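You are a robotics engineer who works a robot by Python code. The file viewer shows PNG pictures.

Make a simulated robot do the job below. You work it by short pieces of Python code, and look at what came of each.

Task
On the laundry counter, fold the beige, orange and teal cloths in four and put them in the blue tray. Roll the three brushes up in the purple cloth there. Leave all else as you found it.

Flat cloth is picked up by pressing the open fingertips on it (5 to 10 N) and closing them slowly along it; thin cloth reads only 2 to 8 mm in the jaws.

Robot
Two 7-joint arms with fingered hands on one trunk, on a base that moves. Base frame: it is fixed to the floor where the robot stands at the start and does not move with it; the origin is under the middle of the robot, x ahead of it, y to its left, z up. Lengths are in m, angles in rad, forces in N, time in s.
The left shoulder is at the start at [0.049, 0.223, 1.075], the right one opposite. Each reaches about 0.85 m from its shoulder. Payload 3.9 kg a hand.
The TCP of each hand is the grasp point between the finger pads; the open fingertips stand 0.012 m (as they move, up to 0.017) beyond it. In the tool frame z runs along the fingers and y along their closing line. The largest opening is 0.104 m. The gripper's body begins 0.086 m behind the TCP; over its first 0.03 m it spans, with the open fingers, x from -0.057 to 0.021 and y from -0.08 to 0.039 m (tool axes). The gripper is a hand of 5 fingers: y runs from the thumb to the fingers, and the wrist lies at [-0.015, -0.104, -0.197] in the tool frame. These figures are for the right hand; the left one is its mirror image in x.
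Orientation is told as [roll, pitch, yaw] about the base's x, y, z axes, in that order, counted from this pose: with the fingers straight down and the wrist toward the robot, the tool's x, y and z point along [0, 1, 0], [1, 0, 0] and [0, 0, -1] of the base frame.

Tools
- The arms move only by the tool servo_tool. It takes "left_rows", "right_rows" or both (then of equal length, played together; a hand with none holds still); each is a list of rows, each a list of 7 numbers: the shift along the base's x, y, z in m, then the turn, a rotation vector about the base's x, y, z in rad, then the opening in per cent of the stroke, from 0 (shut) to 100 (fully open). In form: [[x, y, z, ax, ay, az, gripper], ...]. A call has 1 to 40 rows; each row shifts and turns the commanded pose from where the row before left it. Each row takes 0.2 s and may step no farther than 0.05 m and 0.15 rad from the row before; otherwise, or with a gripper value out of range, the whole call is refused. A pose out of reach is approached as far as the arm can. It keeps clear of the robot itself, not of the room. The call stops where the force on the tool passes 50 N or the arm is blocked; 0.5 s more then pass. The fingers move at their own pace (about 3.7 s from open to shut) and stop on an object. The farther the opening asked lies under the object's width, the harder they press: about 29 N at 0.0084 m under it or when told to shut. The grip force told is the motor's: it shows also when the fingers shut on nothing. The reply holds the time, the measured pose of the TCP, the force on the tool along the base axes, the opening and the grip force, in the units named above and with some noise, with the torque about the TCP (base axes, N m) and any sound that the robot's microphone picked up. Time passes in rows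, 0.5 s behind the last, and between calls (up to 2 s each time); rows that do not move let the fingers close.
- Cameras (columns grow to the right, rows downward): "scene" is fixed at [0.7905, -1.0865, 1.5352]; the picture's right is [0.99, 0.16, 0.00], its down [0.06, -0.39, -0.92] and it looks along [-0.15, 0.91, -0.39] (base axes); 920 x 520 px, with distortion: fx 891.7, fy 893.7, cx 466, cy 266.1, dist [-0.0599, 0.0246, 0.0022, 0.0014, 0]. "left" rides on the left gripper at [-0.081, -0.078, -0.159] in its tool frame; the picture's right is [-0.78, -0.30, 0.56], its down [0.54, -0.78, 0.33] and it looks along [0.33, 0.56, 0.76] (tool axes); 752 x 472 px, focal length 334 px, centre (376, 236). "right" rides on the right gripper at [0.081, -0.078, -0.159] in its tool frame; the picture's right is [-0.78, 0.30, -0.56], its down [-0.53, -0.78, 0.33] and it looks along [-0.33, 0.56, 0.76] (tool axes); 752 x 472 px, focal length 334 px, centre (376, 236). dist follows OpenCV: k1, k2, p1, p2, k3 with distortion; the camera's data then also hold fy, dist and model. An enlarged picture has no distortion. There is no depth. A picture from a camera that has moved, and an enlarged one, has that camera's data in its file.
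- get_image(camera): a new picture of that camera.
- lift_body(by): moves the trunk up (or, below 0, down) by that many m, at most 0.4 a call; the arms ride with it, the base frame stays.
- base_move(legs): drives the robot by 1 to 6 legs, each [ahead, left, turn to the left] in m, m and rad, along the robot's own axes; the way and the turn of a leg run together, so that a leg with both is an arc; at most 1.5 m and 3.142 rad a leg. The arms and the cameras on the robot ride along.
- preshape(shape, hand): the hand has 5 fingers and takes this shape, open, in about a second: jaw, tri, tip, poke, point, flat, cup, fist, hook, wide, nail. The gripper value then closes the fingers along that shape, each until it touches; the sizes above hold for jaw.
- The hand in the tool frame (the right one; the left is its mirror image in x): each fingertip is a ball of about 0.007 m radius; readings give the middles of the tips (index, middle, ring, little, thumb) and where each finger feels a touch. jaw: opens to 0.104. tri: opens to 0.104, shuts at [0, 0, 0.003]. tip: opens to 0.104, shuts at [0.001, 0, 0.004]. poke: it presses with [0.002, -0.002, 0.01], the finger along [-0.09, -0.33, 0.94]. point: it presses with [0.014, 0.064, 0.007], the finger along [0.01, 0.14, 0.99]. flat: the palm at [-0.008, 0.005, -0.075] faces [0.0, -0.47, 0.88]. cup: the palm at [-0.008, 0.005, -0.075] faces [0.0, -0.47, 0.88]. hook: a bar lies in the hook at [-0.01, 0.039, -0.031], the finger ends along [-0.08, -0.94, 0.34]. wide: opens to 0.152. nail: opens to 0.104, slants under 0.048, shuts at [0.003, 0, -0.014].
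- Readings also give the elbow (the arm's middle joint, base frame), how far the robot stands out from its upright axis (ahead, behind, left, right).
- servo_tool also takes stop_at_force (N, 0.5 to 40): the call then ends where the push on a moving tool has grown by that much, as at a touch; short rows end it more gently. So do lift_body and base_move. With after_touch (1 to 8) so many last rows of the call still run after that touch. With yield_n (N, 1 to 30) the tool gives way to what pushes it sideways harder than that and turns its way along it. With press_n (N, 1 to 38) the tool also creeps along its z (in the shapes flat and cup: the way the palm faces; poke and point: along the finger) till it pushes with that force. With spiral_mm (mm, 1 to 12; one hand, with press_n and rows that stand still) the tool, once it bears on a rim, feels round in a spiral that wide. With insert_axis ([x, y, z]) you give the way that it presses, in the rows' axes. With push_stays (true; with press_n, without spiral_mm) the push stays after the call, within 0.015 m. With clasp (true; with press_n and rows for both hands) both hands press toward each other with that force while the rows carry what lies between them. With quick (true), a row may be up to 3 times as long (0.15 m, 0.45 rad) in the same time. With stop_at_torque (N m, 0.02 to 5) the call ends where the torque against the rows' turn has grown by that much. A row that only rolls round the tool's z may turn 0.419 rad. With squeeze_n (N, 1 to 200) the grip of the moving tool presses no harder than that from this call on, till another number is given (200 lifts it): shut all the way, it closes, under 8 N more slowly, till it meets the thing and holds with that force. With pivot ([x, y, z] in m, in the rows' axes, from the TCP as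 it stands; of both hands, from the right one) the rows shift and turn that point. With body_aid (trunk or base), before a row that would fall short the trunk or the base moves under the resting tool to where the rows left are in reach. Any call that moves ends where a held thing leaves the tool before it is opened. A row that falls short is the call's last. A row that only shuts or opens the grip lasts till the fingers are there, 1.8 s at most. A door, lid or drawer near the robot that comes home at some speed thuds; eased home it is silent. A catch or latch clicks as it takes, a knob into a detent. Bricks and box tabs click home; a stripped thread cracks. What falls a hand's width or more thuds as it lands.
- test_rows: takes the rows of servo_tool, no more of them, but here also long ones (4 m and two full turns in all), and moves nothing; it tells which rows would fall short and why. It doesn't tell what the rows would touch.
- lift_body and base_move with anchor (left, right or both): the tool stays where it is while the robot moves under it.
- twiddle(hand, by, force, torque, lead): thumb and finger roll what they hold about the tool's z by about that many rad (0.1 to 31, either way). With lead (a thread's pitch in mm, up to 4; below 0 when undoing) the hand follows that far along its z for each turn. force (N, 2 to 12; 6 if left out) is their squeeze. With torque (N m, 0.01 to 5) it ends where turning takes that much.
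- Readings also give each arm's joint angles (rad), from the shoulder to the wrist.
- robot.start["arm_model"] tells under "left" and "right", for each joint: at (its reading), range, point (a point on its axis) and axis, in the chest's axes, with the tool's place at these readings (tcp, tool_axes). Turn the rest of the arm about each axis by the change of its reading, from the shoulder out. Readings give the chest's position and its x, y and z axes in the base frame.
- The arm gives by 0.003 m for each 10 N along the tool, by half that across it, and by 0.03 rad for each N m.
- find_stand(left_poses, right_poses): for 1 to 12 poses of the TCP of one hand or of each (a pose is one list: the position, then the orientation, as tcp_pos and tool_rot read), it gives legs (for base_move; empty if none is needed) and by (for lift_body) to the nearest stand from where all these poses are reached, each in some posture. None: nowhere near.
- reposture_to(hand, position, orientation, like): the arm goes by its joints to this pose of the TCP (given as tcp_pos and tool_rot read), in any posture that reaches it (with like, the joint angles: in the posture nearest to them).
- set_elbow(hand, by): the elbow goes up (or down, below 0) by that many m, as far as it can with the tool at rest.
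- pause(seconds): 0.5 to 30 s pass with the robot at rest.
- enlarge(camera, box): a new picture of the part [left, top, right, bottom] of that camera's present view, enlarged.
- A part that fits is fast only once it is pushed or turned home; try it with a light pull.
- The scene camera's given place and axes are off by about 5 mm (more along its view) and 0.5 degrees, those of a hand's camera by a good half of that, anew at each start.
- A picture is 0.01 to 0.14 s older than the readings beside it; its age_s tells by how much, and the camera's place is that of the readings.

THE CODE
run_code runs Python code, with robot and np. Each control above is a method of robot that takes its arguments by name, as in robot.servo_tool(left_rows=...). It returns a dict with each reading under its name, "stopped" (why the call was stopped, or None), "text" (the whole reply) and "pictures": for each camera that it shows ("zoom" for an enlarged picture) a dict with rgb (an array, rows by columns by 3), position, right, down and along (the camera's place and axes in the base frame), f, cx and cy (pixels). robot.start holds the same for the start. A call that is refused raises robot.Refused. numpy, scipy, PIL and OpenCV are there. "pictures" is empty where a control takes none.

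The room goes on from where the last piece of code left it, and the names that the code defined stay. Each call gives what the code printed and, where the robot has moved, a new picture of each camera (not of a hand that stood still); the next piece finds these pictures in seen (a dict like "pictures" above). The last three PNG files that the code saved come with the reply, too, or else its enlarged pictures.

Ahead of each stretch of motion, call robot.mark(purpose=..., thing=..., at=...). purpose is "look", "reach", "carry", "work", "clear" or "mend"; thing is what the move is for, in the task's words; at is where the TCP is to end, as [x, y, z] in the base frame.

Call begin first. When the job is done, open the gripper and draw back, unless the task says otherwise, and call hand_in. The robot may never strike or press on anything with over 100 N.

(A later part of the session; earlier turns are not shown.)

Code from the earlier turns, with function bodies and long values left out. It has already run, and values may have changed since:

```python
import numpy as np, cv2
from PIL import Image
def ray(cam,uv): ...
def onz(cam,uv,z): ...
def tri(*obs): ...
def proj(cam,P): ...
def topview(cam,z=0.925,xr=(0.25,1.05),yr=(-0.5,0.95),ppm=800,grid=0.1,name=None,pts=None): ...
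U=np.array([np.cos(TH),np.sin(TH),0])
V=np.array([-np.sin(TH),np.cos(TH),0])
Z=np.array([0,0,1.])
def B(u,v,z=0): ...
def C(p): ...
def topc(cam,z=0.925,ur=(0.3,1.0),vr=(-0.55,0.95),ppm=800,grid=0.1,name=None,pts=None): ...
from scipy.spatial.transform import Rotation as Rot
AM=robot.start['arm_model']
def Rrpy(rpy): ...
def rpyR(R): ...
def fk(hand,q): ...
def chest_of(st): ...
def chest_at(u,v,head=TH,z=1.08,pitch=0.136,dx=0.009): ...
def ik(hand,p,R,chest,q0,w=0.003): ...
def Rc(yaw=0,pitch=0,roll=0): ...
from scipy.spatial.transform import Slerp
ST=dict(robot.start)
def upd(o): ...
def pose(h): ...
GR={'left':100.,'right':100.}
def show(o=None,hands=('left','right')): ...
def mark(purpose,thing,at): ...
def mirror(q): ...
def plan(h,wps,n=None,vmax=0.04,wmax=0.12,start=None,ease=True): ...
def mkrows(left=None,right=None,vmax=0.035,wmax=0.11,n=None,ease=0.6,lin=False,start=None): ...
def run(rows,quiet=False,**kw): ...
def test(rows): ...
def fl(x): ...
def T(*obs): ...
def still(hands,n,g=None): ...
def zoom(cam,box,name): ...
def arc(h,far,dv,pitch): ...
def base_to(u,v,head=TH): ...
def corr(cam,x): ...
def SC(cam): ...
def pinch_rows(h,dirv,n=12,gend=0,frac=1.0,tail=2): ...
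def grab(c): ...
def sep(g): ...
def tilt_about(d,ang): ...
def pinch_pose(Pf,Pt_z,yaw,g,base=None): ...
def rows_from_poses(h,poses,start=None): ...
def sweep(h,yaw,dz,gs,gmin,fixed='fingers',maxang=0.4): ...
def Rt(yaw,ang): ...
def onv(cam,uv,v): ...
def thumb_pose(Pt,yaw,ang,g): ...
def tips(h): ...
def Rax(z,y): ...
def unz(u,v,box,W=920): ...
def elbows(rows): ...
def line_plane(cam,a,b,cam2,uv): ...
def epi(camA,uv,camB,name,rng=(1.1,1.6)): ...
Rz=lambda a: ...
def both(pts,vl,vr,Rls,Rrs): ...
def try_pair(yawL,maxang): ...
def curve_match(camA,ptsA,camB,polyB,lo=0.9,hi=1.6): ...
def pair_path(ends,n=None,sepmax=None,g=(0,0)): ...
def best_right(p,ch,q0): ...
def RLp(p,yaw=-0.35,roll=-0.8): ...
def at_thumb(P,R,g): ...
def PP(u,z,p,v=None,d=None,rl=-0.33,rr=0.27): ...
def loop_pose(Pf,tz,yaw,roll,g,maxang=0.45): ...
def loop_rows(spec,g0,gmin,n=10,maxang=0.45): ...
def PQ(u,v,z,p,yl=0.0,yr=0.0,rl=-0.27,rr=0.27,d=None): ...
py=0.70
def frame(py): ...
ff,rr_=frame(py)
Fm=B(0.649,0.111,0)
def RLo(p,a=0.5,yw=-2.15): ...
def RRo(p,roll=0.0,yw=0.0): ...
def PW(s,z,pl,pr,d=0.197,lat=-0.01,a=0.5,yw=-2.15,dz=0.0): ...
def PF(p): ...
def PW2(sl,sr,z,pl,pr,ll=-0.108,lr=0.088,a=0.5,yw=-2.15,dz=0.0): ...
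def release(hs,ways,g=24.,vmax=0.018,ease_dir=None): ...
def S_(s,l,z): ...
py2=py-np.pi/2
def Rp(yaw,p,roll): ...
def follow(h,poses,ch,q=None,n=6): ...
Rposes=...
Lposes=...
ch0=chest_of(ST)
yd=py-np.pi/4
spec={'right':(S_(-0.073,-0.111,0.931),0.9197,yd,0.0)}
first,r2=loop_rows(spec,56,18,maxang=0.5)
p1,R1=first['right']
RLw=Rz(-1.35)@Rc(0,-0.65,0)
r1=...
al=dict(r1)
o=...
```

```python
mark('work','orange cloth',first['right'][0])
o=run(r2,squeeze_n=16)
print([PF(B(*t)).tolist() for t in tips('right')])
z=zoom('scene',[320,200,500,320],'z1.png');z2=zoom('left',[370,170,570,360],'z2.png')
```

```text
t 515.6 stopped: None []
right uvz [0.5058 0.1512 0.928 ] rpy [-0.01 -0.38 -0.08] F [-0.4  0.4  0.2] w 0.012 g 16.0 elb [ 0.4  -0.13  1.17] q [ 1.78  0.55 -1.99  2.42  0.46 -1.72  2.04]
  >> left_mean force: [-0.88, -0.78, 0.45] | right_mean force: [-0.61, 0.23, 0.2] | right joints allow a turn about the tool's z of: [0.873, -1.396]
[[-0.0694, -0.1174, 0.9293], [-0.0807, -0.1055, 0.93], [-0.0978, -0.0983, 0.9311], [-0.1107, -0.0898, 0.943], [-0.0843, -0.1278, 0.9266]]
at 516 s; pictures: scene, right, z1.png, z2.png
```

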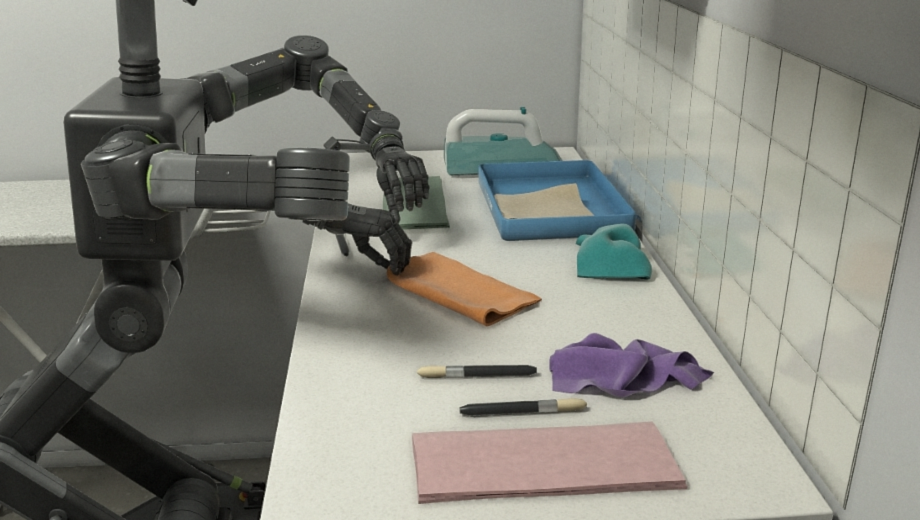

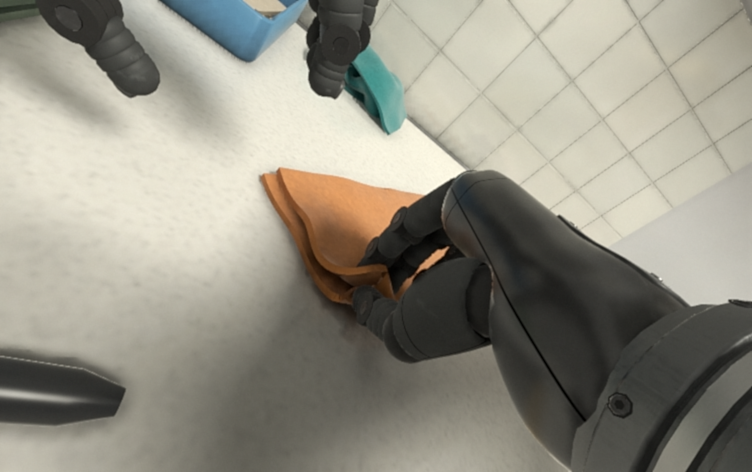

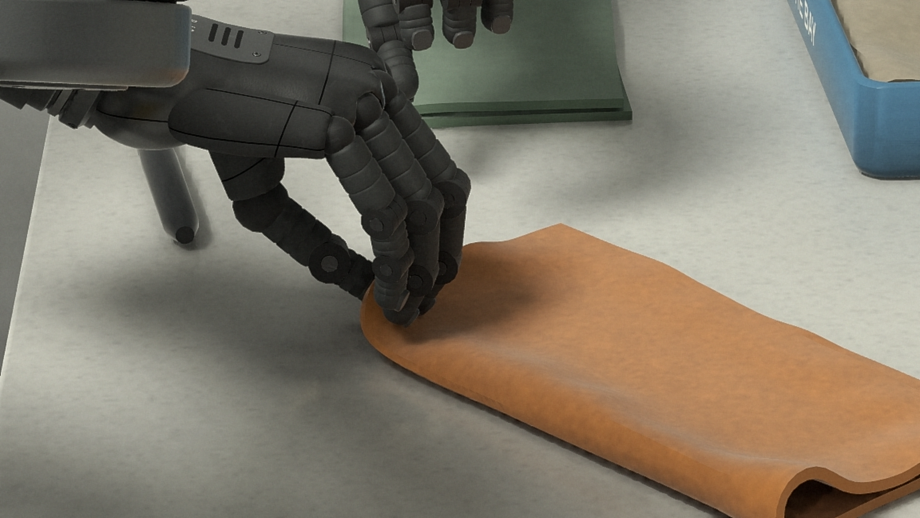

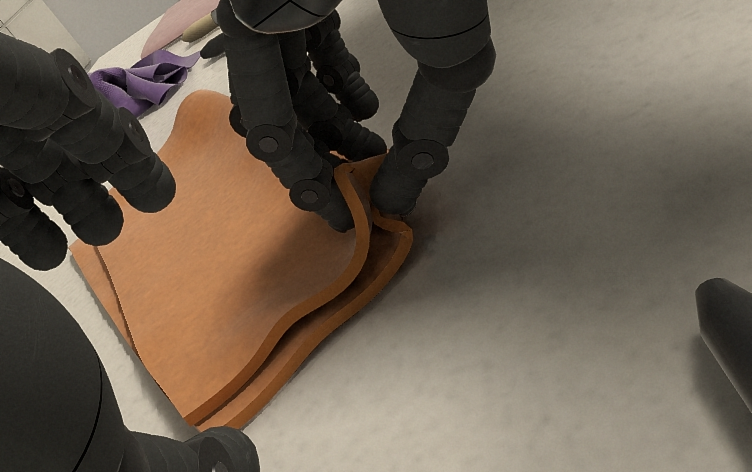

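```python
p,R=pose('right');print(PF(p))
Rw=[(S_(-0.078,-0.118,0.95),Rp(yd-0.1,-0.45,0.08),0),(S_(-0.076,-0.105,0.992),Rp(py2+0.35,-0.55,0.42),0)]
rows=mkrows(right=Rw,vmax=0.016,wmax=0.09)
o=test(rows);elbows(rows)
if 'every row' in o['text']:
    mark('work','orange cloth',Rw[-1][0]);o=run(rows)
    z=zoom('scene',[320,180,500,300],'z1.png');z2=zoom('left',[350,130,600,380],'z2.png')
```

```text
[-0.0836 -0.123   0.928 ]
7 rows: every row is in reach
right fingertips at the last pose, as now bent (base frame): [[0.483, 0.273, 0.998], [0.483, 0.257, 0.992], [0.475, 0.241, 0.986], [0.47, 0.225, 0.992], [0.466, 0.272, 0.991]]
right lowest elbow over the counter (6, array([ 0.4 , -0.13,  1.16])) miss 0.0 q [ 1.74  0.57 -1.91  2.48  0.29 -1.96  2.36]
t 517.5 stopped: None []
right uvz [0.5229 0.1417 0.9918] rpy [ 0.43 -0.55 -0.52] F [-0.2  0.7  0. ] w 0.006 g 16.2 elb [ 0.4  -0.13  1.16] q [ 1.77  0.57 -1.91  2.49  0.31 -1.96  2.37]
  >> right joints allow a turn about the tool's z of: [0.349, 0.0]
at 517 s; pictures: scene, right, z1.png, z2.png
```

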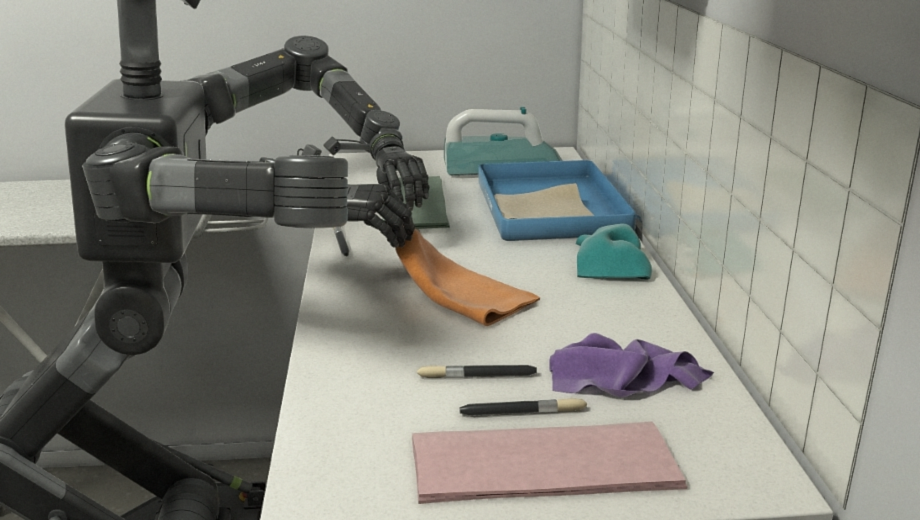

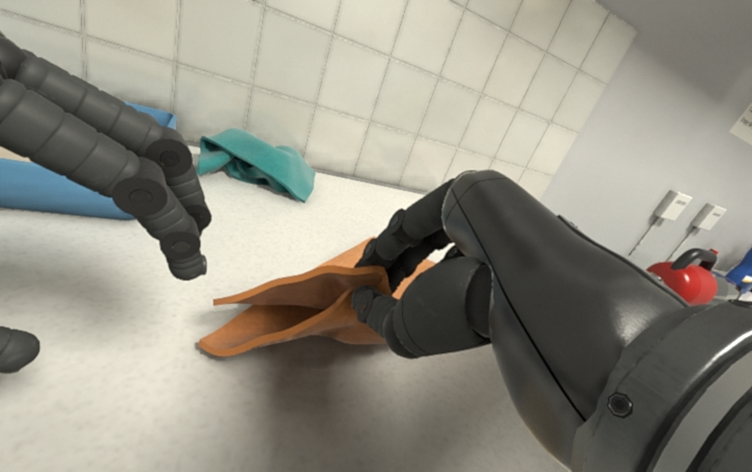

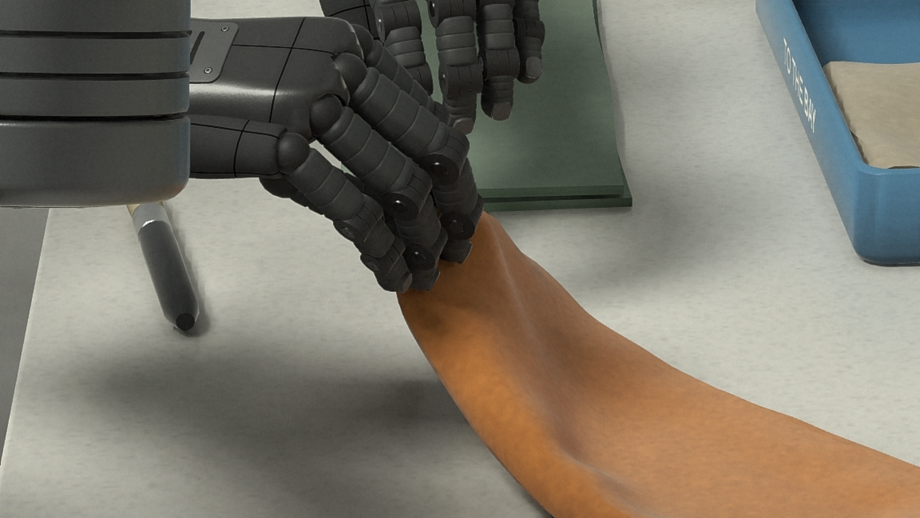

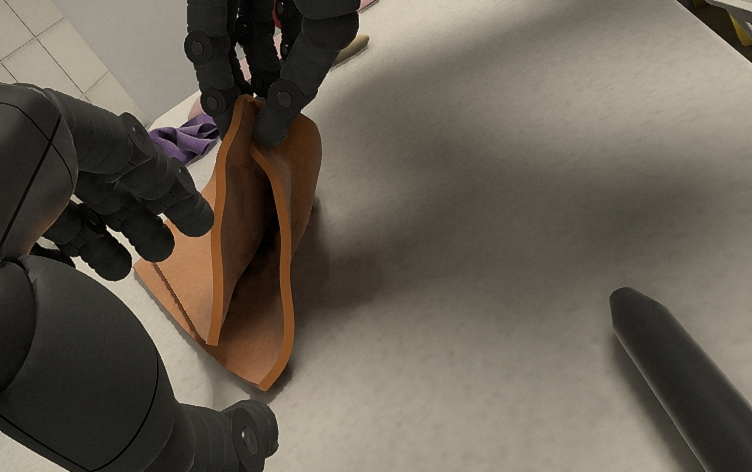

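```python
Rr_=seen['right'];Lz=z2
zr=zoom('right',[170,220,420,380],'zr.png')
for nm,a,b in (('top',(214,303),(212,344)),('bot',(197,345),(264,388))):
    p,e=tri((Rr_,a),(Lz,b));print(nm,PF(p),e)
```

```text
top [ 0.0088 -0.1367  0.9449] [0.0015, 0.0015]
bot [ 0.0048 -0.1488  0.9203] [0.0011, 0.0011]
at 517 s; pictures: zr.png
```

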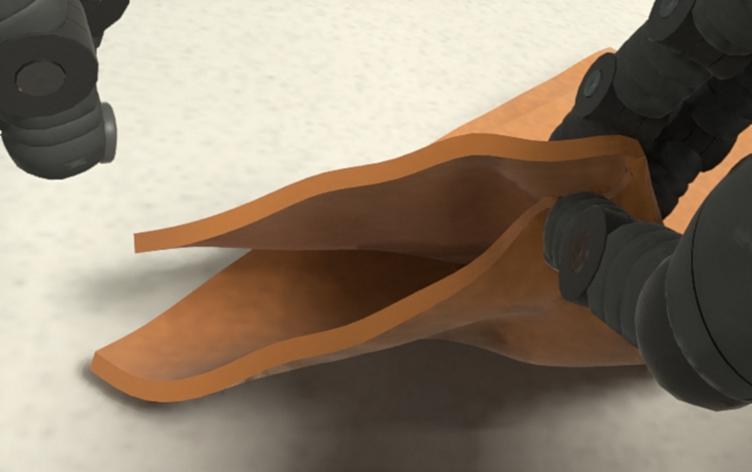

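```python
def cm(camA,ptsA,camB,poly,lo=0.08,hi=0.4):
    o=curve_match(camA,ptsA,camB,poly,lo,hi);return np.round([np.r_[PF(B(*r[:3])),r[3]] for r in o],3)
print(cm(zr,[(97,362),(150,390),(220,380),(280,355),(350,335),(420,302),(480,270),(530,215)],Lz,[(264,388),(283,360),(290,320),(286,280),(286,230),(277,185),(256,152)]))
print(cm(zr,[(137,243),(220,225),(310,185),(390,172),(480,145),(560,152)],Lz,[(212,344),(217,300),(217,230),(222,170),(235,130),(243,100)]))
print([PF(B(*t)).tolist() for t in tips('right')])
```

```text
[[-3.800e-02 -1.840e-01  9.830e-01  2.670e-01]
 [-3.000e-03 -1.390e-01  9.150e-01  4.800e-02]
 [-3.100e-02 -1.490e-01  9.480e-01  1.410e-01]
 [-4.400e-02 -1.510e-01  9.650e-01  1.770e-01]
 [-5.000e-02 -1.400e-01  9.670e-01  1.010e-01]
 [-5.700e-02 -1.310e-01  9.750e-01  2.520e-01]
 [-6.100e-02 -1.190e-01  9.790e-01  4.000e-02]
 [-6.200e-02 -1.080e-01  9.870e-01  8.944e+00]]
[[-8.0000e-03 -1.5200e-01  9.6700e-01  1.7300e-01]
 [-1.6000e-02 -1.4000e-01  9.7100e-01  2.6700e-01]
 [-4.8000e-02 -1.5800e-01  1.0090e+00  1.4700e-01]
 [-4.2000e-02 -1.3000e-01  9.9500e-01  2.3330e+00]
 [-4.5000e-02 -1.0300e-01  9.9200e-01  1.2677e+01]
 [-5.1000e-02 -7.6000e-02  9.8300e-01  8.0580e+00]]
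[[-0.0645, -0.097, 0.9962], [-0.0774, -0.0864, 0.9917], [-0.0966, -0.0851, 0.9852], [-0.1143, -0.0802, 0.9906], [-0.0756, -0.1081, 0.9895]]
at 517 s; pictures: none, as the robot has not moved
```

```python
def campos(h,p,R): return p+R@np.array([0.081 if h=='right' else -0.081,-0.078,-0.159])
def wrist(h,p,R): return p+R@np.array([-0.015 if h=='right' else 0.015,-0.104,-0.197])
Rw=[(S_(-0.078,-0.082,1.008),Rp(py2+0.15,-0.5,0.68),0)]
rows=mkrows(right=Rw,vmax=0.012,wmax=0.07)
print(np.round(C(campos('right',*Rw[0][:2])),3),np.round(C(campos('left',*pose('left'))),3),np.round(C(wrist('right',*Rw[0][:2])),3))
o=test(rows);elbows(rows)
if 'every row' in o['text']:
    mark('work','orange cloth',Rw[-1][0]);o=run(rows)
    z=zoom('scene',[340,180,520,300],'z1.png');z2=zoom('left',[340,130,590,380],'z2.png')
```

```text
[0.398 0.196 1.124] [0.41  0.403 1.065] [0.327 0.127 1.084]
4 rows: every row is in reach
right fingertips at the last pose, as now bent (base frame): [[0.5, 0.258, 1.014], [0.5, 0.243, 1.006], [0.49, 0.23, 0.996], [0.483, 0.213, 0.997], [0.486, 0.259, 1.007]]
right lowest elbow over the counter (3, array([ 0.38, -0.16,  1.15])) miss 0.0046 q [ 1.72  0.67 -1.87  2.48  0.19 -1.93  2.5 ]
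t 518.9 stopped: None []
right uvz [0.5366 0.1236 1.0086] rpy [ 0.67 -0.5  -0.72] F [-0.2  0.8  0. ] w 0.006 g 15.7 elb [ 0.38 -0.16  1.16] q [ 1.75  0.67 -1.89  2.5   0.21 -1.92  2.51]
  >> right joints allow a turn about the tool's z of: [0.349, 0.0]
at 519 s; pictures: scene, right, z1.png, z2.png
```

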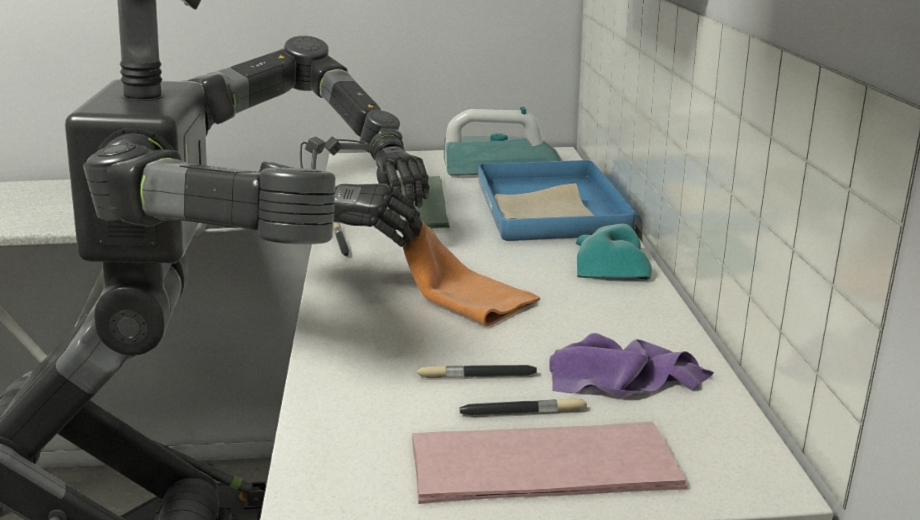

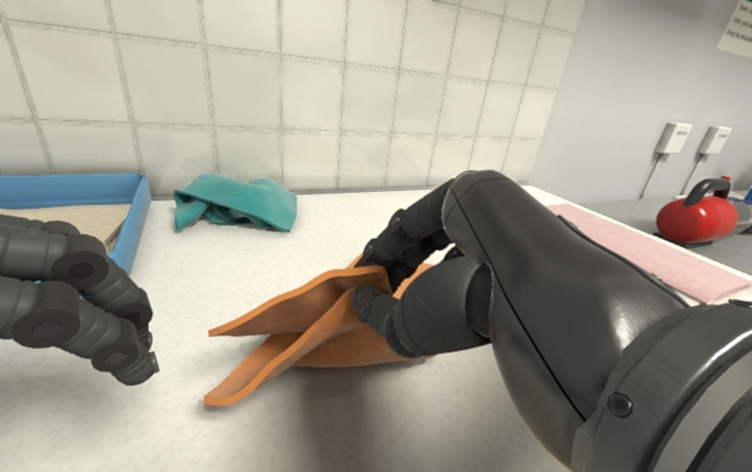

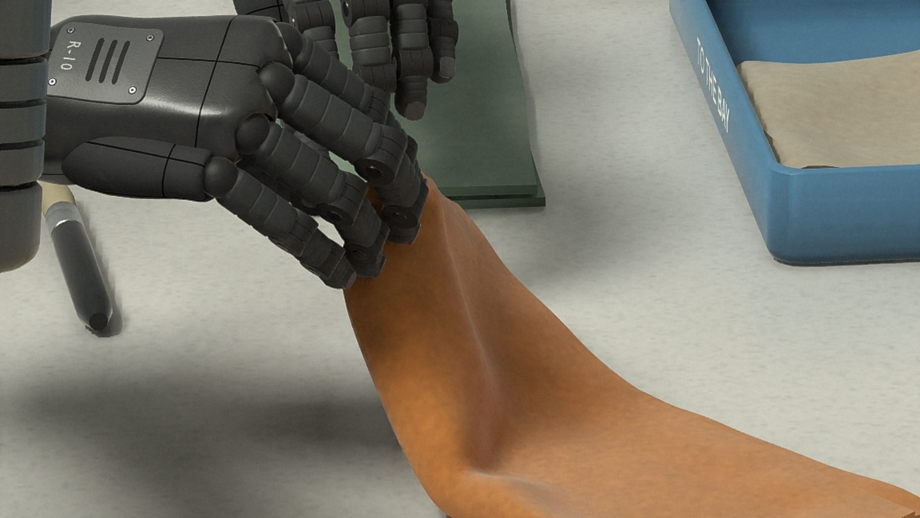

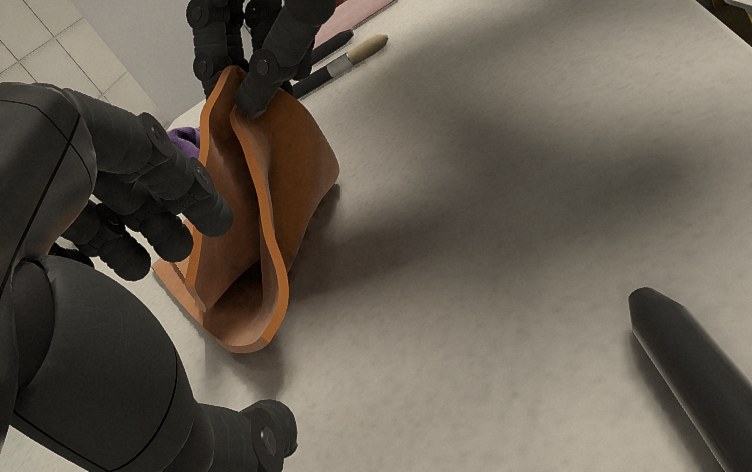

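```python
Rr_=seen['right'];Lz=z2
for nm,a,b in (('top',(209,333),(189,286)),('bot',(205,402),(264,343))):
    p,e=tri((Rr_,a),(Lz,b));print(nm,PF(p),e)
zr=zoom('right',[170,240,420,420],'zr.png');z3=zoom('left',[380,200,490,330],'z3.png')
```

```text
top [ 0.0062 -0.1249  0.9726] [0.0023, 0.0023]
bot [-0.0019 -0.1404  0.9361] [0.0009, 0.0009]
at 519 s; pictures: zr.png, z3.png
```

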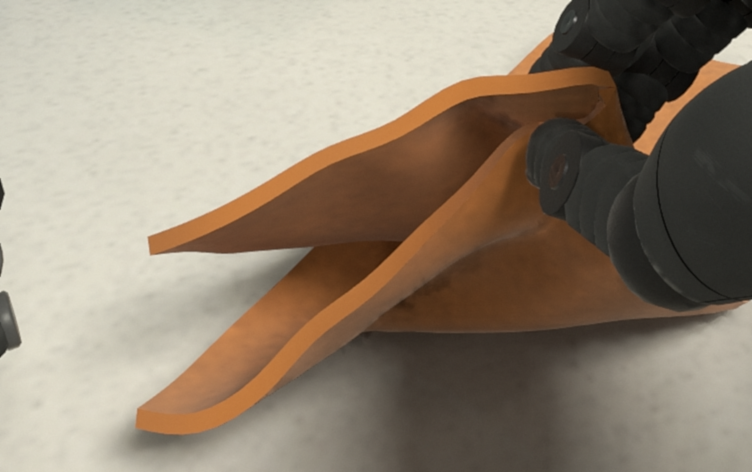

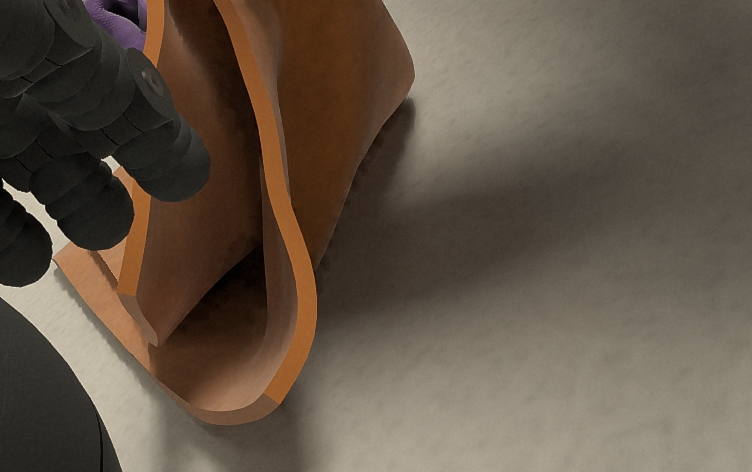

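```python
def Rfr(z,y):
    "tool rotation from directions given in the strip's axes (f, r, up)"
    return Rax(C(z[0]*ff+z[1]*rr_+z[2]*Z),C(y[0]*ff+y[1]*rr_+y[2]*Z))
RLg=Rfr((-0.3,0.77,-0.57),(0.3,0.62,0.72))
Lw=[at_thumb(S_(-0.03,-0.178,0.937),RLg,80),at_thumb(S_(-0.036,-0.137,0.927),RLg,80),at_thumb(S_(-0.034,-0.116,0.929),RLg,78)]
for w in Lw: print(PF(w[0]),np.round(C(wrist('left',*w[:2])),3),np.round(C(campos('left',*w[:2])),3))
rows=mkrows(left=Lw,vmax=0.014,wmax=0.08)
o=test(rows);elbows(rows)
if 'every row' in o['text']:
    mark('reach','orange cloth',Lw[-1][0]);o=run(rows)
    print([PF(B(*t)).tolist() for t in tips('left')])
    zr=zoom('right',[120,200,420,430],'zr.png');z2=zoom('left',[290,150,560,400],'z2.png')
```

```text
[-0.0149 -0.149   0.9731] [0.434 0.408 1.005] [0.391 0.318 1.042]
[-0.0209 -0.108   0.9631] [0.456 0.373 0.995] [0.413 0.283 1.032]
[-0.0192 -0.0877  0.9643] [0.47  0.359 0.996] [0.427 0.268 1.033]
15 rows: every row is in reach
left fingertips at the last pose, as now bent (base frame): [[0.539, 0.295, 0.989], [0.549, 0.307, 0.982], [0.557, 0.322, 0.978], [0.562, 0.341, 0.98], [0.493, 0.309, 0.936]]
left lowest elbow over the counter (12, array([0.34, 0.64, 0.96])) miss 0.0 q [ 0.97  0.56 -1.19  1.91  0.05 -0.32  1.39]
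t 522.5 stopped: None []
left uvz [0.5734 0.1728 0.9622] rpy [-0.63 -0.79 -0.43] F [-1.   0.2  0.4] w 0.0804 g 0.2 elb [0.34 0.63 0.95] q [ 0.93  0.55 -1.15  1.9   0.13 -0.32  1.29]
  >> left joints allow a turn about the tool's z of: [5.236, -2.618] | the left forearm leant on something, up to 45 N | hardest press of base, trunk or arm so far: 45 N
[[-0.0103, -0.0631, 0.9956], [0.0058, -0.0627, 0.9889], [0.0218, -0.0638, 0.9855], [0.0367, -0.0757, 0.9838], [-0.034, -0.1247, 0.9273]]
at 522 s; hardest press of base, trunk or arm so far: 45 N; pictures: scene, right, left, zr.png, z2.png
```

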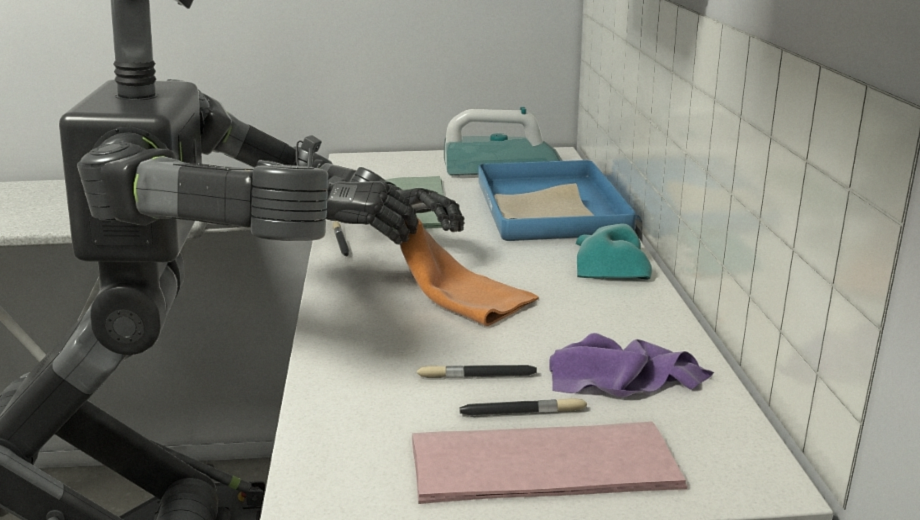

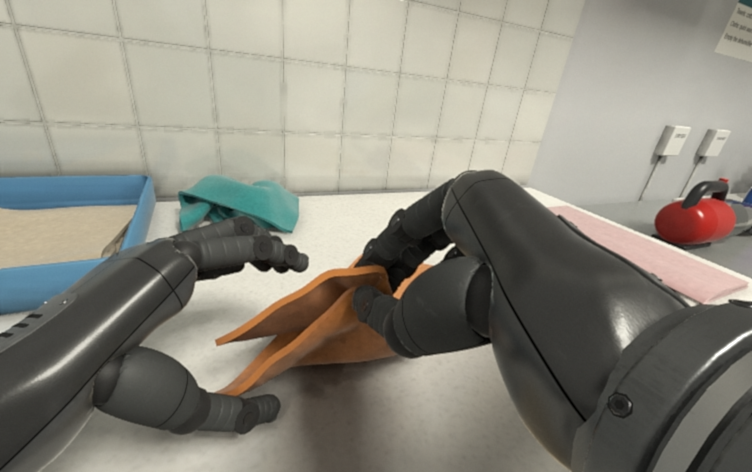

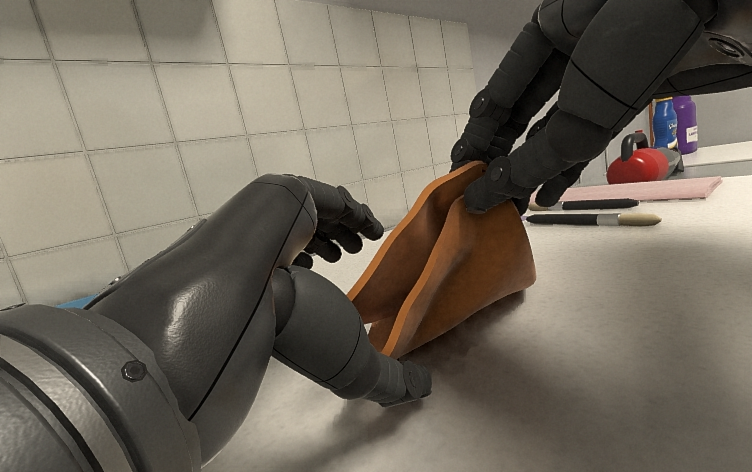

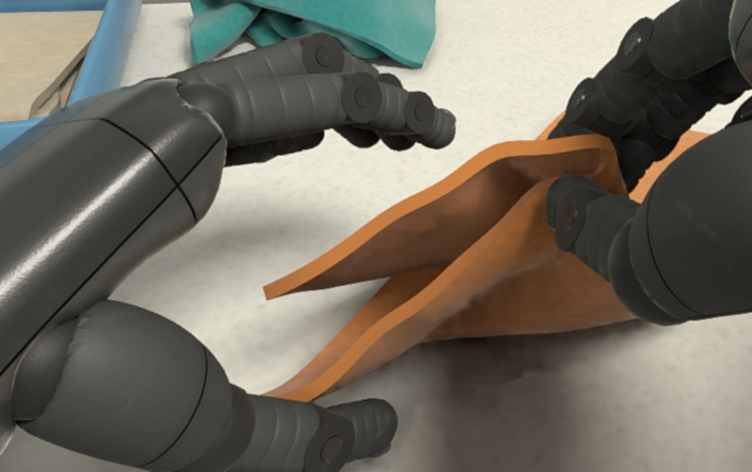

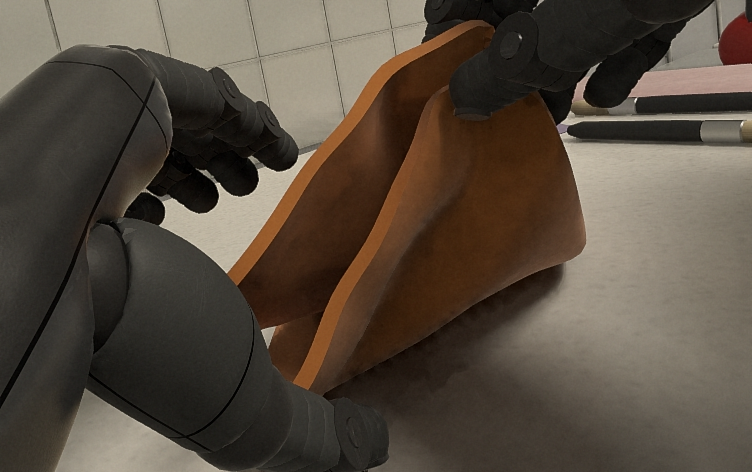

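```python
print(C(ST['chest position']),ST['robot x, y, heading'])
mark('mend','orange cloth',pose('left')[0])
o=upd(robot.set_elbow(hand='left',by=0.17));show(o);print(o['text'][-500:])
print(C(ST['chest position']))
```

```text
[0.06673174 0.25480684 1.1356    ] [0.0173, 0.262, 0.259]
t 523.2 stopped: stopped (left hand): the arm was blocked (forearm on something outside); the commanded pose is now the measured one []
left uvz [0.5762 0.1719 0.9575] rpy [-0.63 -0.78 -0.43] F [-1.1 -0.3  0.6] w 0.0804 g 0.1 elb [0.34 0.63 0.95] q [ 0.93  0.56 -1.16  1.9   0.12 -0.32  1.31]
right uvz [0.5326 0.1242 1.0103] rpy [ 0.68 -0.51 -0.72] F [-0.5  0.2  0.2] w 0.006 g 16.3 elb [ 0.38 -0.16  1.16] q [ 1.74  0.68 -1.9   2.49  0.21 -1.91  2.51]
06, 1.155]
the left forearm leant on something, up to 56 N
trunk travel left (down, up): [-0.251, 0.14]
robot x, y, heading: [0.0187, 0.2641, 0.248]
stands out: [0.56, 0.4, 0.45, 0.48]
chest position: [0.0026, 0.2605, 1.1362]
chest axes: [[0.9655, 0.2521, -0.0657], [-0.2527, 0.9676, -0.0002], [0.0635, 0.0168, 0.9978]]
hardest press of base, trunk or arm so far: 54 N
stops so far: 1
stopped (left hand): the arm was blocked (forearm on something outside); the commanded pose is now the measured one
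[0.06822585 0.25142045 1.1362    ]
at 523 s; hardest press of base, trunk or arm so far: 54 N; pictures: scene, left
```

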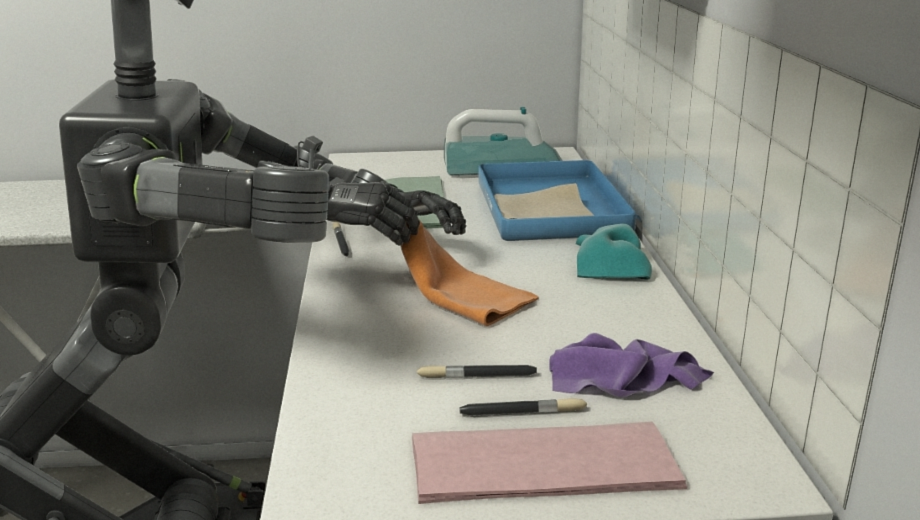

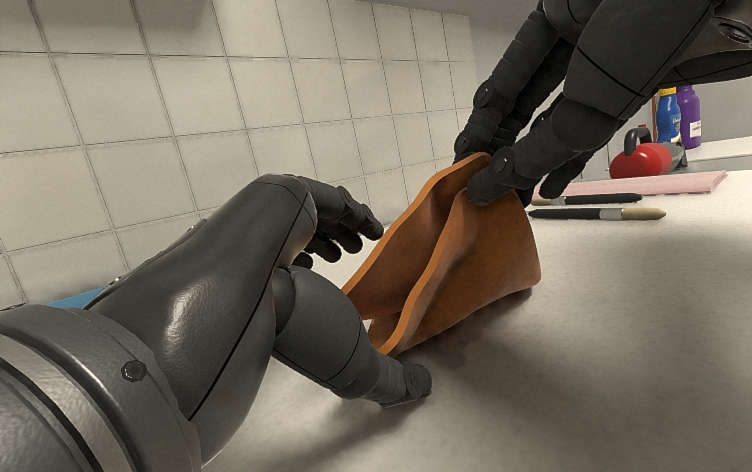

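```python
mark('mend','orange cloth',pose('left')[0]+0.03*Z)
o=upd(robot.lift_body(by=0.03));show(o);print(o['text'][-600:])
print(C(ST['chest position']))
```

```text
t 524.1 stopped: the arm was blocked (left forearm on something outside, left, 0.91 m up); the commanded pose is now the measured one []
left uvz [0.5775 0.1718 0.9588] rpy [-0.63 -0.78 -0.43] F [-0.9 -0.2  0.5] w 0.0804 g 0.1 elb [0.33 0.63 0.95] q [ 0.91  0.56 -1.14  1.9   0.14 -0.32  1.27]
right uvz [0.5327 0.1251 1.0121] rpy [ 0.68 -0.51 -0.71] F [-0.4  1.1 -0.2] w 0.006 g 16.0 elb [ 0.38 -0.16  1.14] q [ 1.68  0.68 -1.84  2.49  0.17 -1.92  2.46]
_joint angles: [1.684, 0.684, -1.84, 2.494, 0.169, -1.922, 2.459]
right_elbow: [0.409, -0.063, 1.142]
the left forearm leant on something, up to 45 N
trunk travel left (down, up): [-0.253, 0.139]
robot x, y, heading: [0.0185, 0.2642, 0.248]
stands out: [0.56, 0.4, 0.45, 0.49]
chest position: [0.0044, 0.2602, 1.138]
chest axes: [[0.9655, 0.2519, -0.0661], [-0.2524, 0.9676, 0.0006], [0.0641, 0.0161, 0.9978]]
hardest press of base, trunk or arm so far: 54 N
stops so far: 2
stopped: the arm was blocked (left forearm on something outside, left, 0.91 m up); the commanded pose is now the measured one
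[0.06989197 0.25067611 1.138     ]
at 524 s; hardest press of base, trunk or arm so far: 54 N; pictures: scene
```

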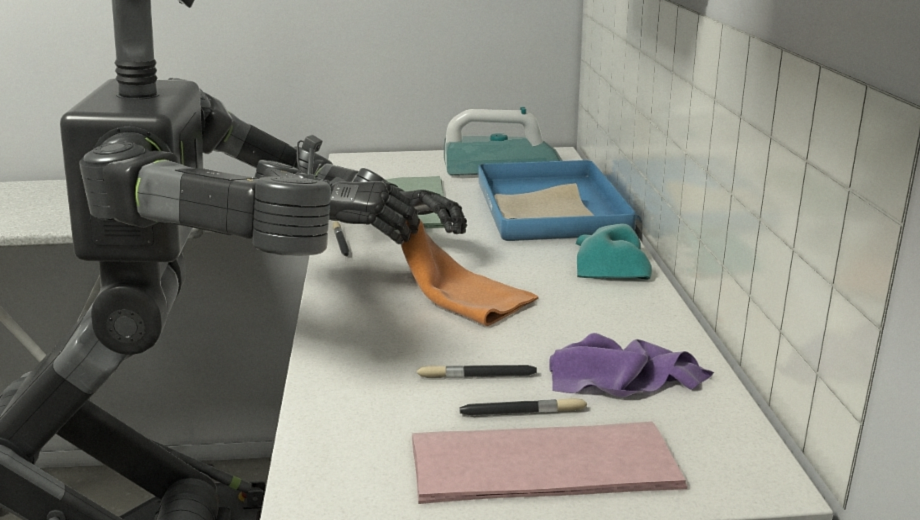

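```python
def elpath(h,rows):
    ch=chest_of(ST);p,R=pose(h);q=np.array(ST[h+'_joint angles']);out=[]
    q,e,el=ik(h,p,R,ch,q);out.append(C(el))
    for r in rows[h+'_rows']:
        p=p+np.array(r[:3]);R=Rot.from_rotvec(r[3:6]).as_matrix()@R
        q,e,el=ik(h,p,R,ch,q);out.append(C(el))
    return np.array(out)
p,R=pose('left');Pt=p+R@np.array([0,-sep(78)/2,0.0028]);print(PF(Pt),np.round(C(wrist('left',p,R)),3))
for nm,ax in (('u',U),('v',V),('z',Z)):
    R2=Rot.from_rotvec(0.1*ax).as_matrix()@R
    rows=rows_from_poses('left',[at_thumb(Pt,R2,78)]);E=elpath('left',rows);print('rot',nm,np.round(E[-1]-E[0],4))
    rows=rows_from_poses('left',[(p+0.02*ax,R,78)]);E=elpath('left',rows);print('shift',nm,np.round(E[-1]-E[0],4))
for nm,R2 in (('a',Rp(py2-0.1,-0.65,-0.35)),('b',Rp(py2,-0.6,-0.45)),('c',RLw),('d',Rp(py2-0.2,-0.7,-0.3))):
    rows=mkrows(left=[at_thumb(Pt+0.008*Z,R2,78)],wmax=0.12,ease=0);print(nm,np.round(elpath('left',rows),3).tolist())
```

```text
[-0.0308 -0.121   0.9237] [0.467 0.363 0.993]
rot u [0.0171 0.0011 0.0237]
shift u [ 0.0099 -0.0041  0.0088]
rot v [0.0102 0.0025 0.0152]
shift v [-0.0073  0.0171  0.0069]
rot z [-0.0129 -0.0111 -0.0227]
shift z [0.0081 0.0027 0.0125]
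a [[0.331, 0.631, 0.951], [0.353, 0.639, 0.99], [0.373, 0.642, 1.034], [0.389, 0.636, 1.08], [0.402, 0.623, 1.124]]
b [[0.331, 0.631, 0.951], [0.353, 0.639, 0.991], [0.373, 0.641, 1.035], [0.39, 0.635, 1.083], [0.403, 0.62, 1.13]]
c [[0.331, 0.631, 0.951], [0.348, 0.639, 0.982], [0.364, 0.642, 1.016], [0.379, 0.641, 1.051], [0.391, 0.635, 1.086], [0.4, 0.625, 1.119], [0.407, 0.612, 1.149]]
d [[0.331, 0.631, 0.951], [0.348, 0.639, 0.983], [0.365, 0.642, 1.017], [0.379, 0.641, 1.053], [0.392, 0.634, 1.087], [0.401, 0.623, 1.117]]
at 524 s; hardest press of base, trunk or arm so far: 54 N; pictures: none, as the robot has not moved
```

```python
def safe(rows,zmin=1.0,skip=0):
    o=test(rows);ok='every row' in o['text']
    for k in rows:
        E=elpath(k[:-5],rows)[1+skip:];m=E[:,0]>0.25
        lo=E[m,2].min() if m.any() else 9
        print(k,'lowest elbow',round(lo,3),'end',np.round(E[-1],2))
        ok&=lo>=zmin
    return bool(ok)
_test=test
def test(rows):
    N=len(next(iter(rows.values())));k=int(np.ceil(N/40))
    if k>1:
        r2={}
        for key,v in rows.items():
            A=np.array(v);L=[]
            for i in range(0,N,k):
                b=A[i:i+k];R_=Rot.identity()
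                for x in b: R_=Rot.from_rotvec(x[3:6])*R_
                L.append([*b[:,:3].sum(0),*R_.as_rotvec(),b[-1,6]])
            r2[key]=np.array(L).tolist()
        rows=r2
    o=robot.test_rows(**rows);print(N,'rows:',' | '.join(l for l in o['text'].split('\n') if 'fingertips' not in l));return o
RLg=Rp(py2-0.08,-0.72,-0.42)
rows=mkrows(left=[at_thumb(S_(-0.022,-0.114,0.938),RLg,62)],wmax=0.13,ease=0)
print(np.round(elpath('left',rows),3))
if safe(rows,0.98):
    mark('mend','orange cloth',at_thumb(S_(-0.022,-0.114,0.938),RLg,62)[0]);o=run(rows)
    print([PF(B(*t)).tolist() for t in tips('left')],C(ST['chest position']))
    zr=zoom('right',[120,200,420,430],'zr.png');z2=zoom('left',[290,150,560,400],'z2.png')
```

```text
[[0.331 0.631 0.951]
 [0.35  0.64  0.987]
 [0.368 0.644 1.027]
 [0.384 0.64  1.066]
 [0.396 0.631 1.099]]
4 rows: every row is in reach
left_rows lowest elbow 0.987 end [0.4  0.63 1.1 ]
t 525.4 stopped: stopped in row 2 (left hand): the arm was blocked; the commanded pose is now the measured one []
left uvz [0.5752 0.17   0.9554] rpy [-0.62 -0.77 -0.45] F [-1.  -0.4  0.6] w 0.0556 g 12.6 elb [0.34 0.63 0.95] q [ 0.92  0.56 -1.16  1.9   0.15 -0.31  1.27]
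  >> left joints allow a turn about the tool's z of: [5.236, -2.618] | the left forearm leant on something, up to 48 N | hardest press of base, trunk or arm so far: 54 N | stops so far: 3 | stopped in row 2 (left hand): the arm was blocked; the commanded pose is now the measured one
[[-0.0139, -0.0666, 0.9806], [0.0013, -0.0632, 0.9764], [0.0183, -0.0651, 0.9712], [0.0364, -0.073, 0.9735], [-0.0286, -0.108, 0.9348]] [0.07024555 0.24965387 1.1379    ]
at 526 s; hardest press of base, trunk or arm so far: 54 N; pictures: scene, left, zr.png, z2.png
```

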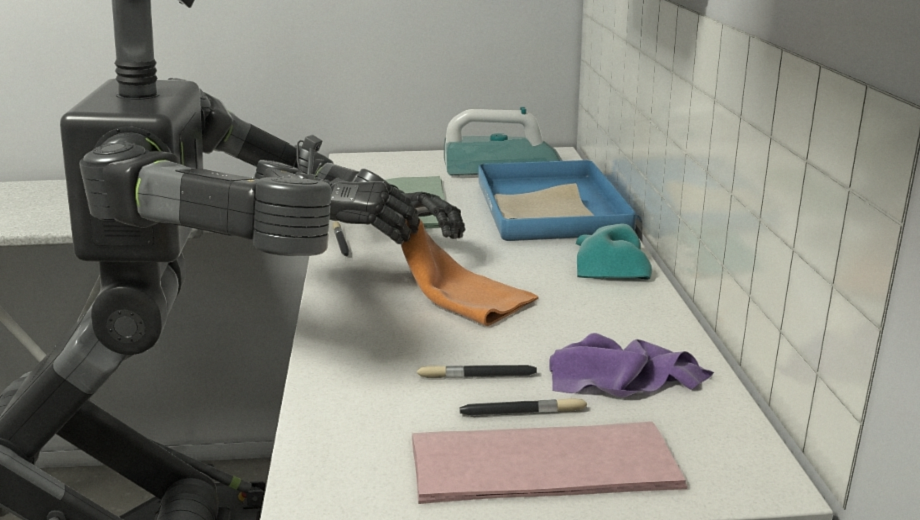

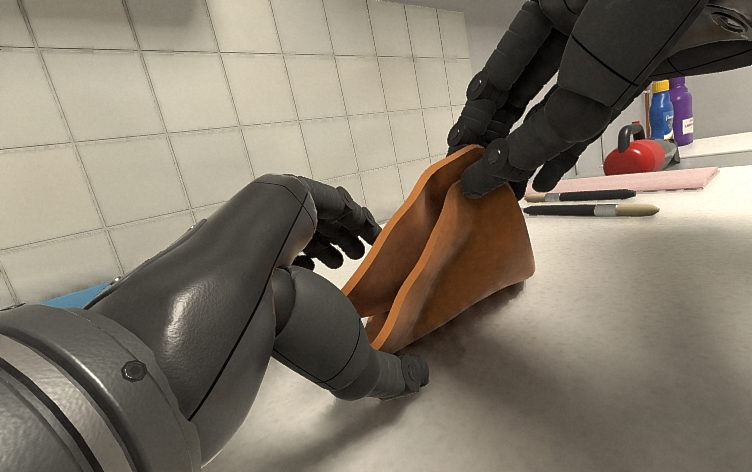

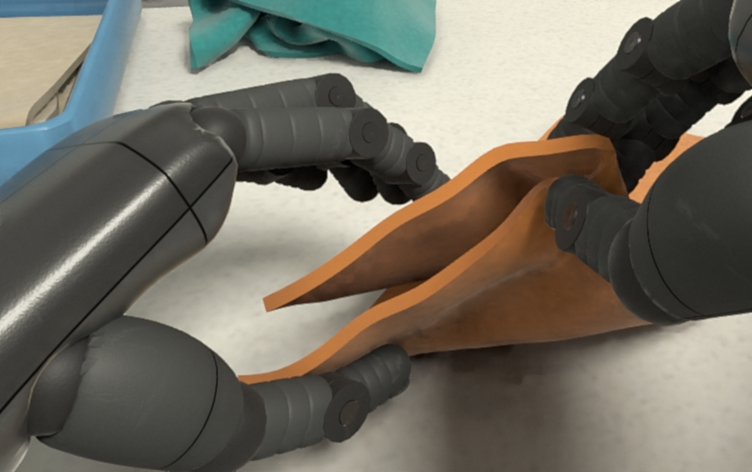

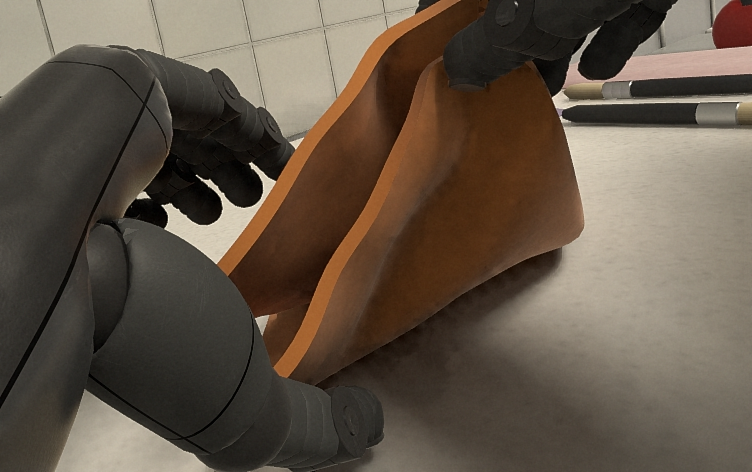

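```python
p,R=pose('left');GR['left']=55
rows={'left_rows':[[*fl(B(-0.008,0.018,0.002)),0,0,0,70],[*fl(B(-0.005,0.014,0.002)),0,0,0,76],[*fl(B(-0.002,0.006,0.001)),0,0,0,78]]}
print(np.round(elpath('left',rows),3))
mark('mend','orange cloth',p+B(-0.015,0.038,0.005))
o=run(rows);print(C(ST['chest position']),ST['robot x, y, heading'])
```

```text
[[0.332 0.631 0.954]
 [0.322 0.649 0.958]
 [0.315 0.662 0.963]
 [0.311 0.667 0.965]]
t 527.8 stopped: None []
left uvz [0.5622 0.2097 0.96  ] rpy [-0.63 -0.77 -0.44] F [-0.7 -0.2  0.4] w 0.0812 g 0.1 elb [0.31 0.67 0.96] q [ 0.9   0.69 -1.14  2.    0.18 -0.29  1.28]
  >> left joints allow a turn about the tool's z of: [5.236, -2.618] | the left forearm leant on something, up to 26 N | hardest press of base, trunk or arm so far: 54 N | stops so far: 3
[0.07526001 0.25144698 1.1379    ] [0.0184, 0.2643, 0.25]
at 528 s; hardest press of base, trunk or arm so far: 54 N; pictures: scene, right, left
```

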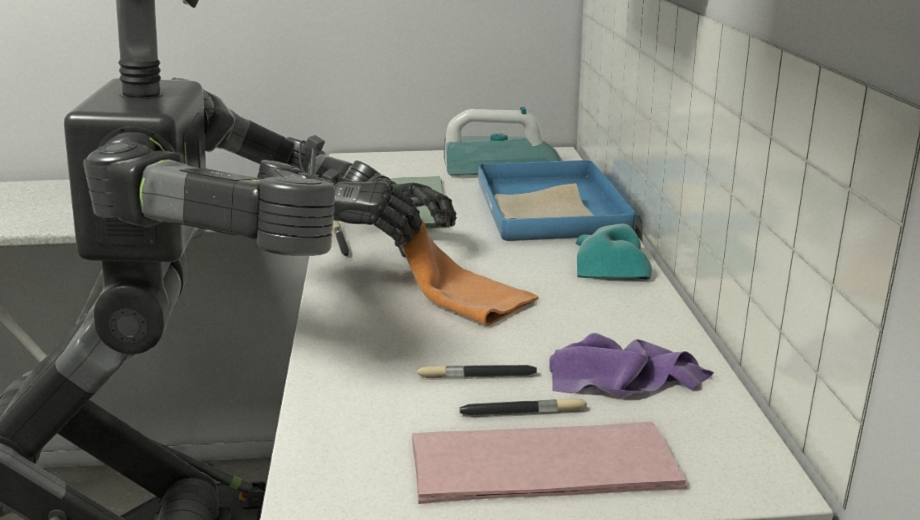

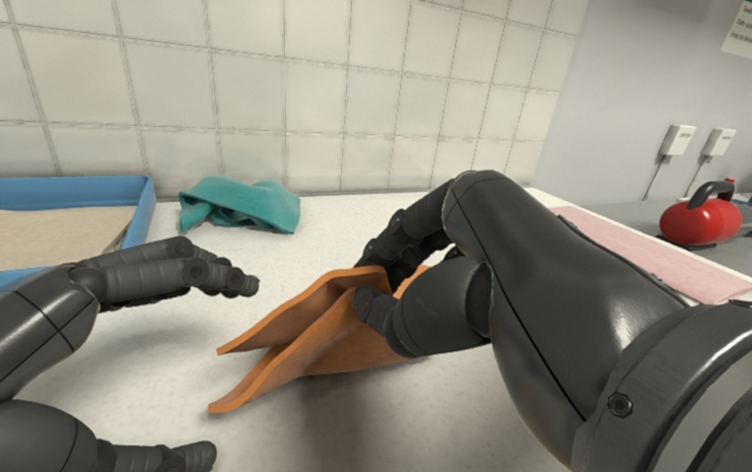

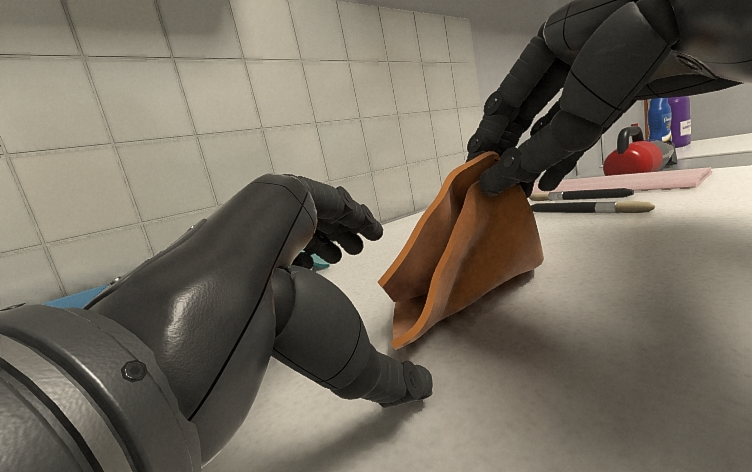

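```python
mark('mend','orange cloth',pose('left')[0])
o=upd(robot.set_elbow(hand='left',by=0.17));show(o);print(o['text'][-420:])
Lc=grab('left');Rr_=grab('right')
Image.fromarray(Lc['rgb']).save('l.png');Image.fromarray(Rr_['rgb']).save('r.png')
```

```text
t 529.9 stopped: None []
left uvz [0.5623 0.2093 0.9596] rpy [-0.63 -0.77 -0.44] F [-0.9 -0.1  0.5] w 0.0812 g 0.1 elb [0.38 0.66 1.13] q [ 1.67  0.66 -2.08  2.   -0.9  -0.6   2.82]
right uvz [0.5361 0.1266 1.0109] rpy [ 0.67 -0.51 -0.71] F [-0.5  0.9  0.3] w 0.006 g 15.9 elb [ 0.38 -0.16  1.14] q [ 1.68  0.68 -1.83  2.5   0.17 -1.93  2.46]
 angles: [1.682, 0.684, -1.834, 2.499, 0.171, -1.93, 2.456]
right_elbow: [0.409, -0.062, 1.141]
trunk travel left (down, up): [-0.253, 0.138]
robot x, y, heading: [0.0184, 0.2643, 0.25]
stands out: [0.54, 0.39, 0.49, 0.48]
chest position: [0.0098, 0.2623, 1.1379]
chest axes: [[0.9649, 0.2526, -0.0714], [-0.2532, 0.9674, 0.0001], [0.0691, 0.018, 0.9974]]
hardest press of base, trunk or arm so far: 54 N
stops so far: 3
at 530 s; hardest press of base, trunk or arm so far: 54 N; pictures: scene, l.png, r.png
```

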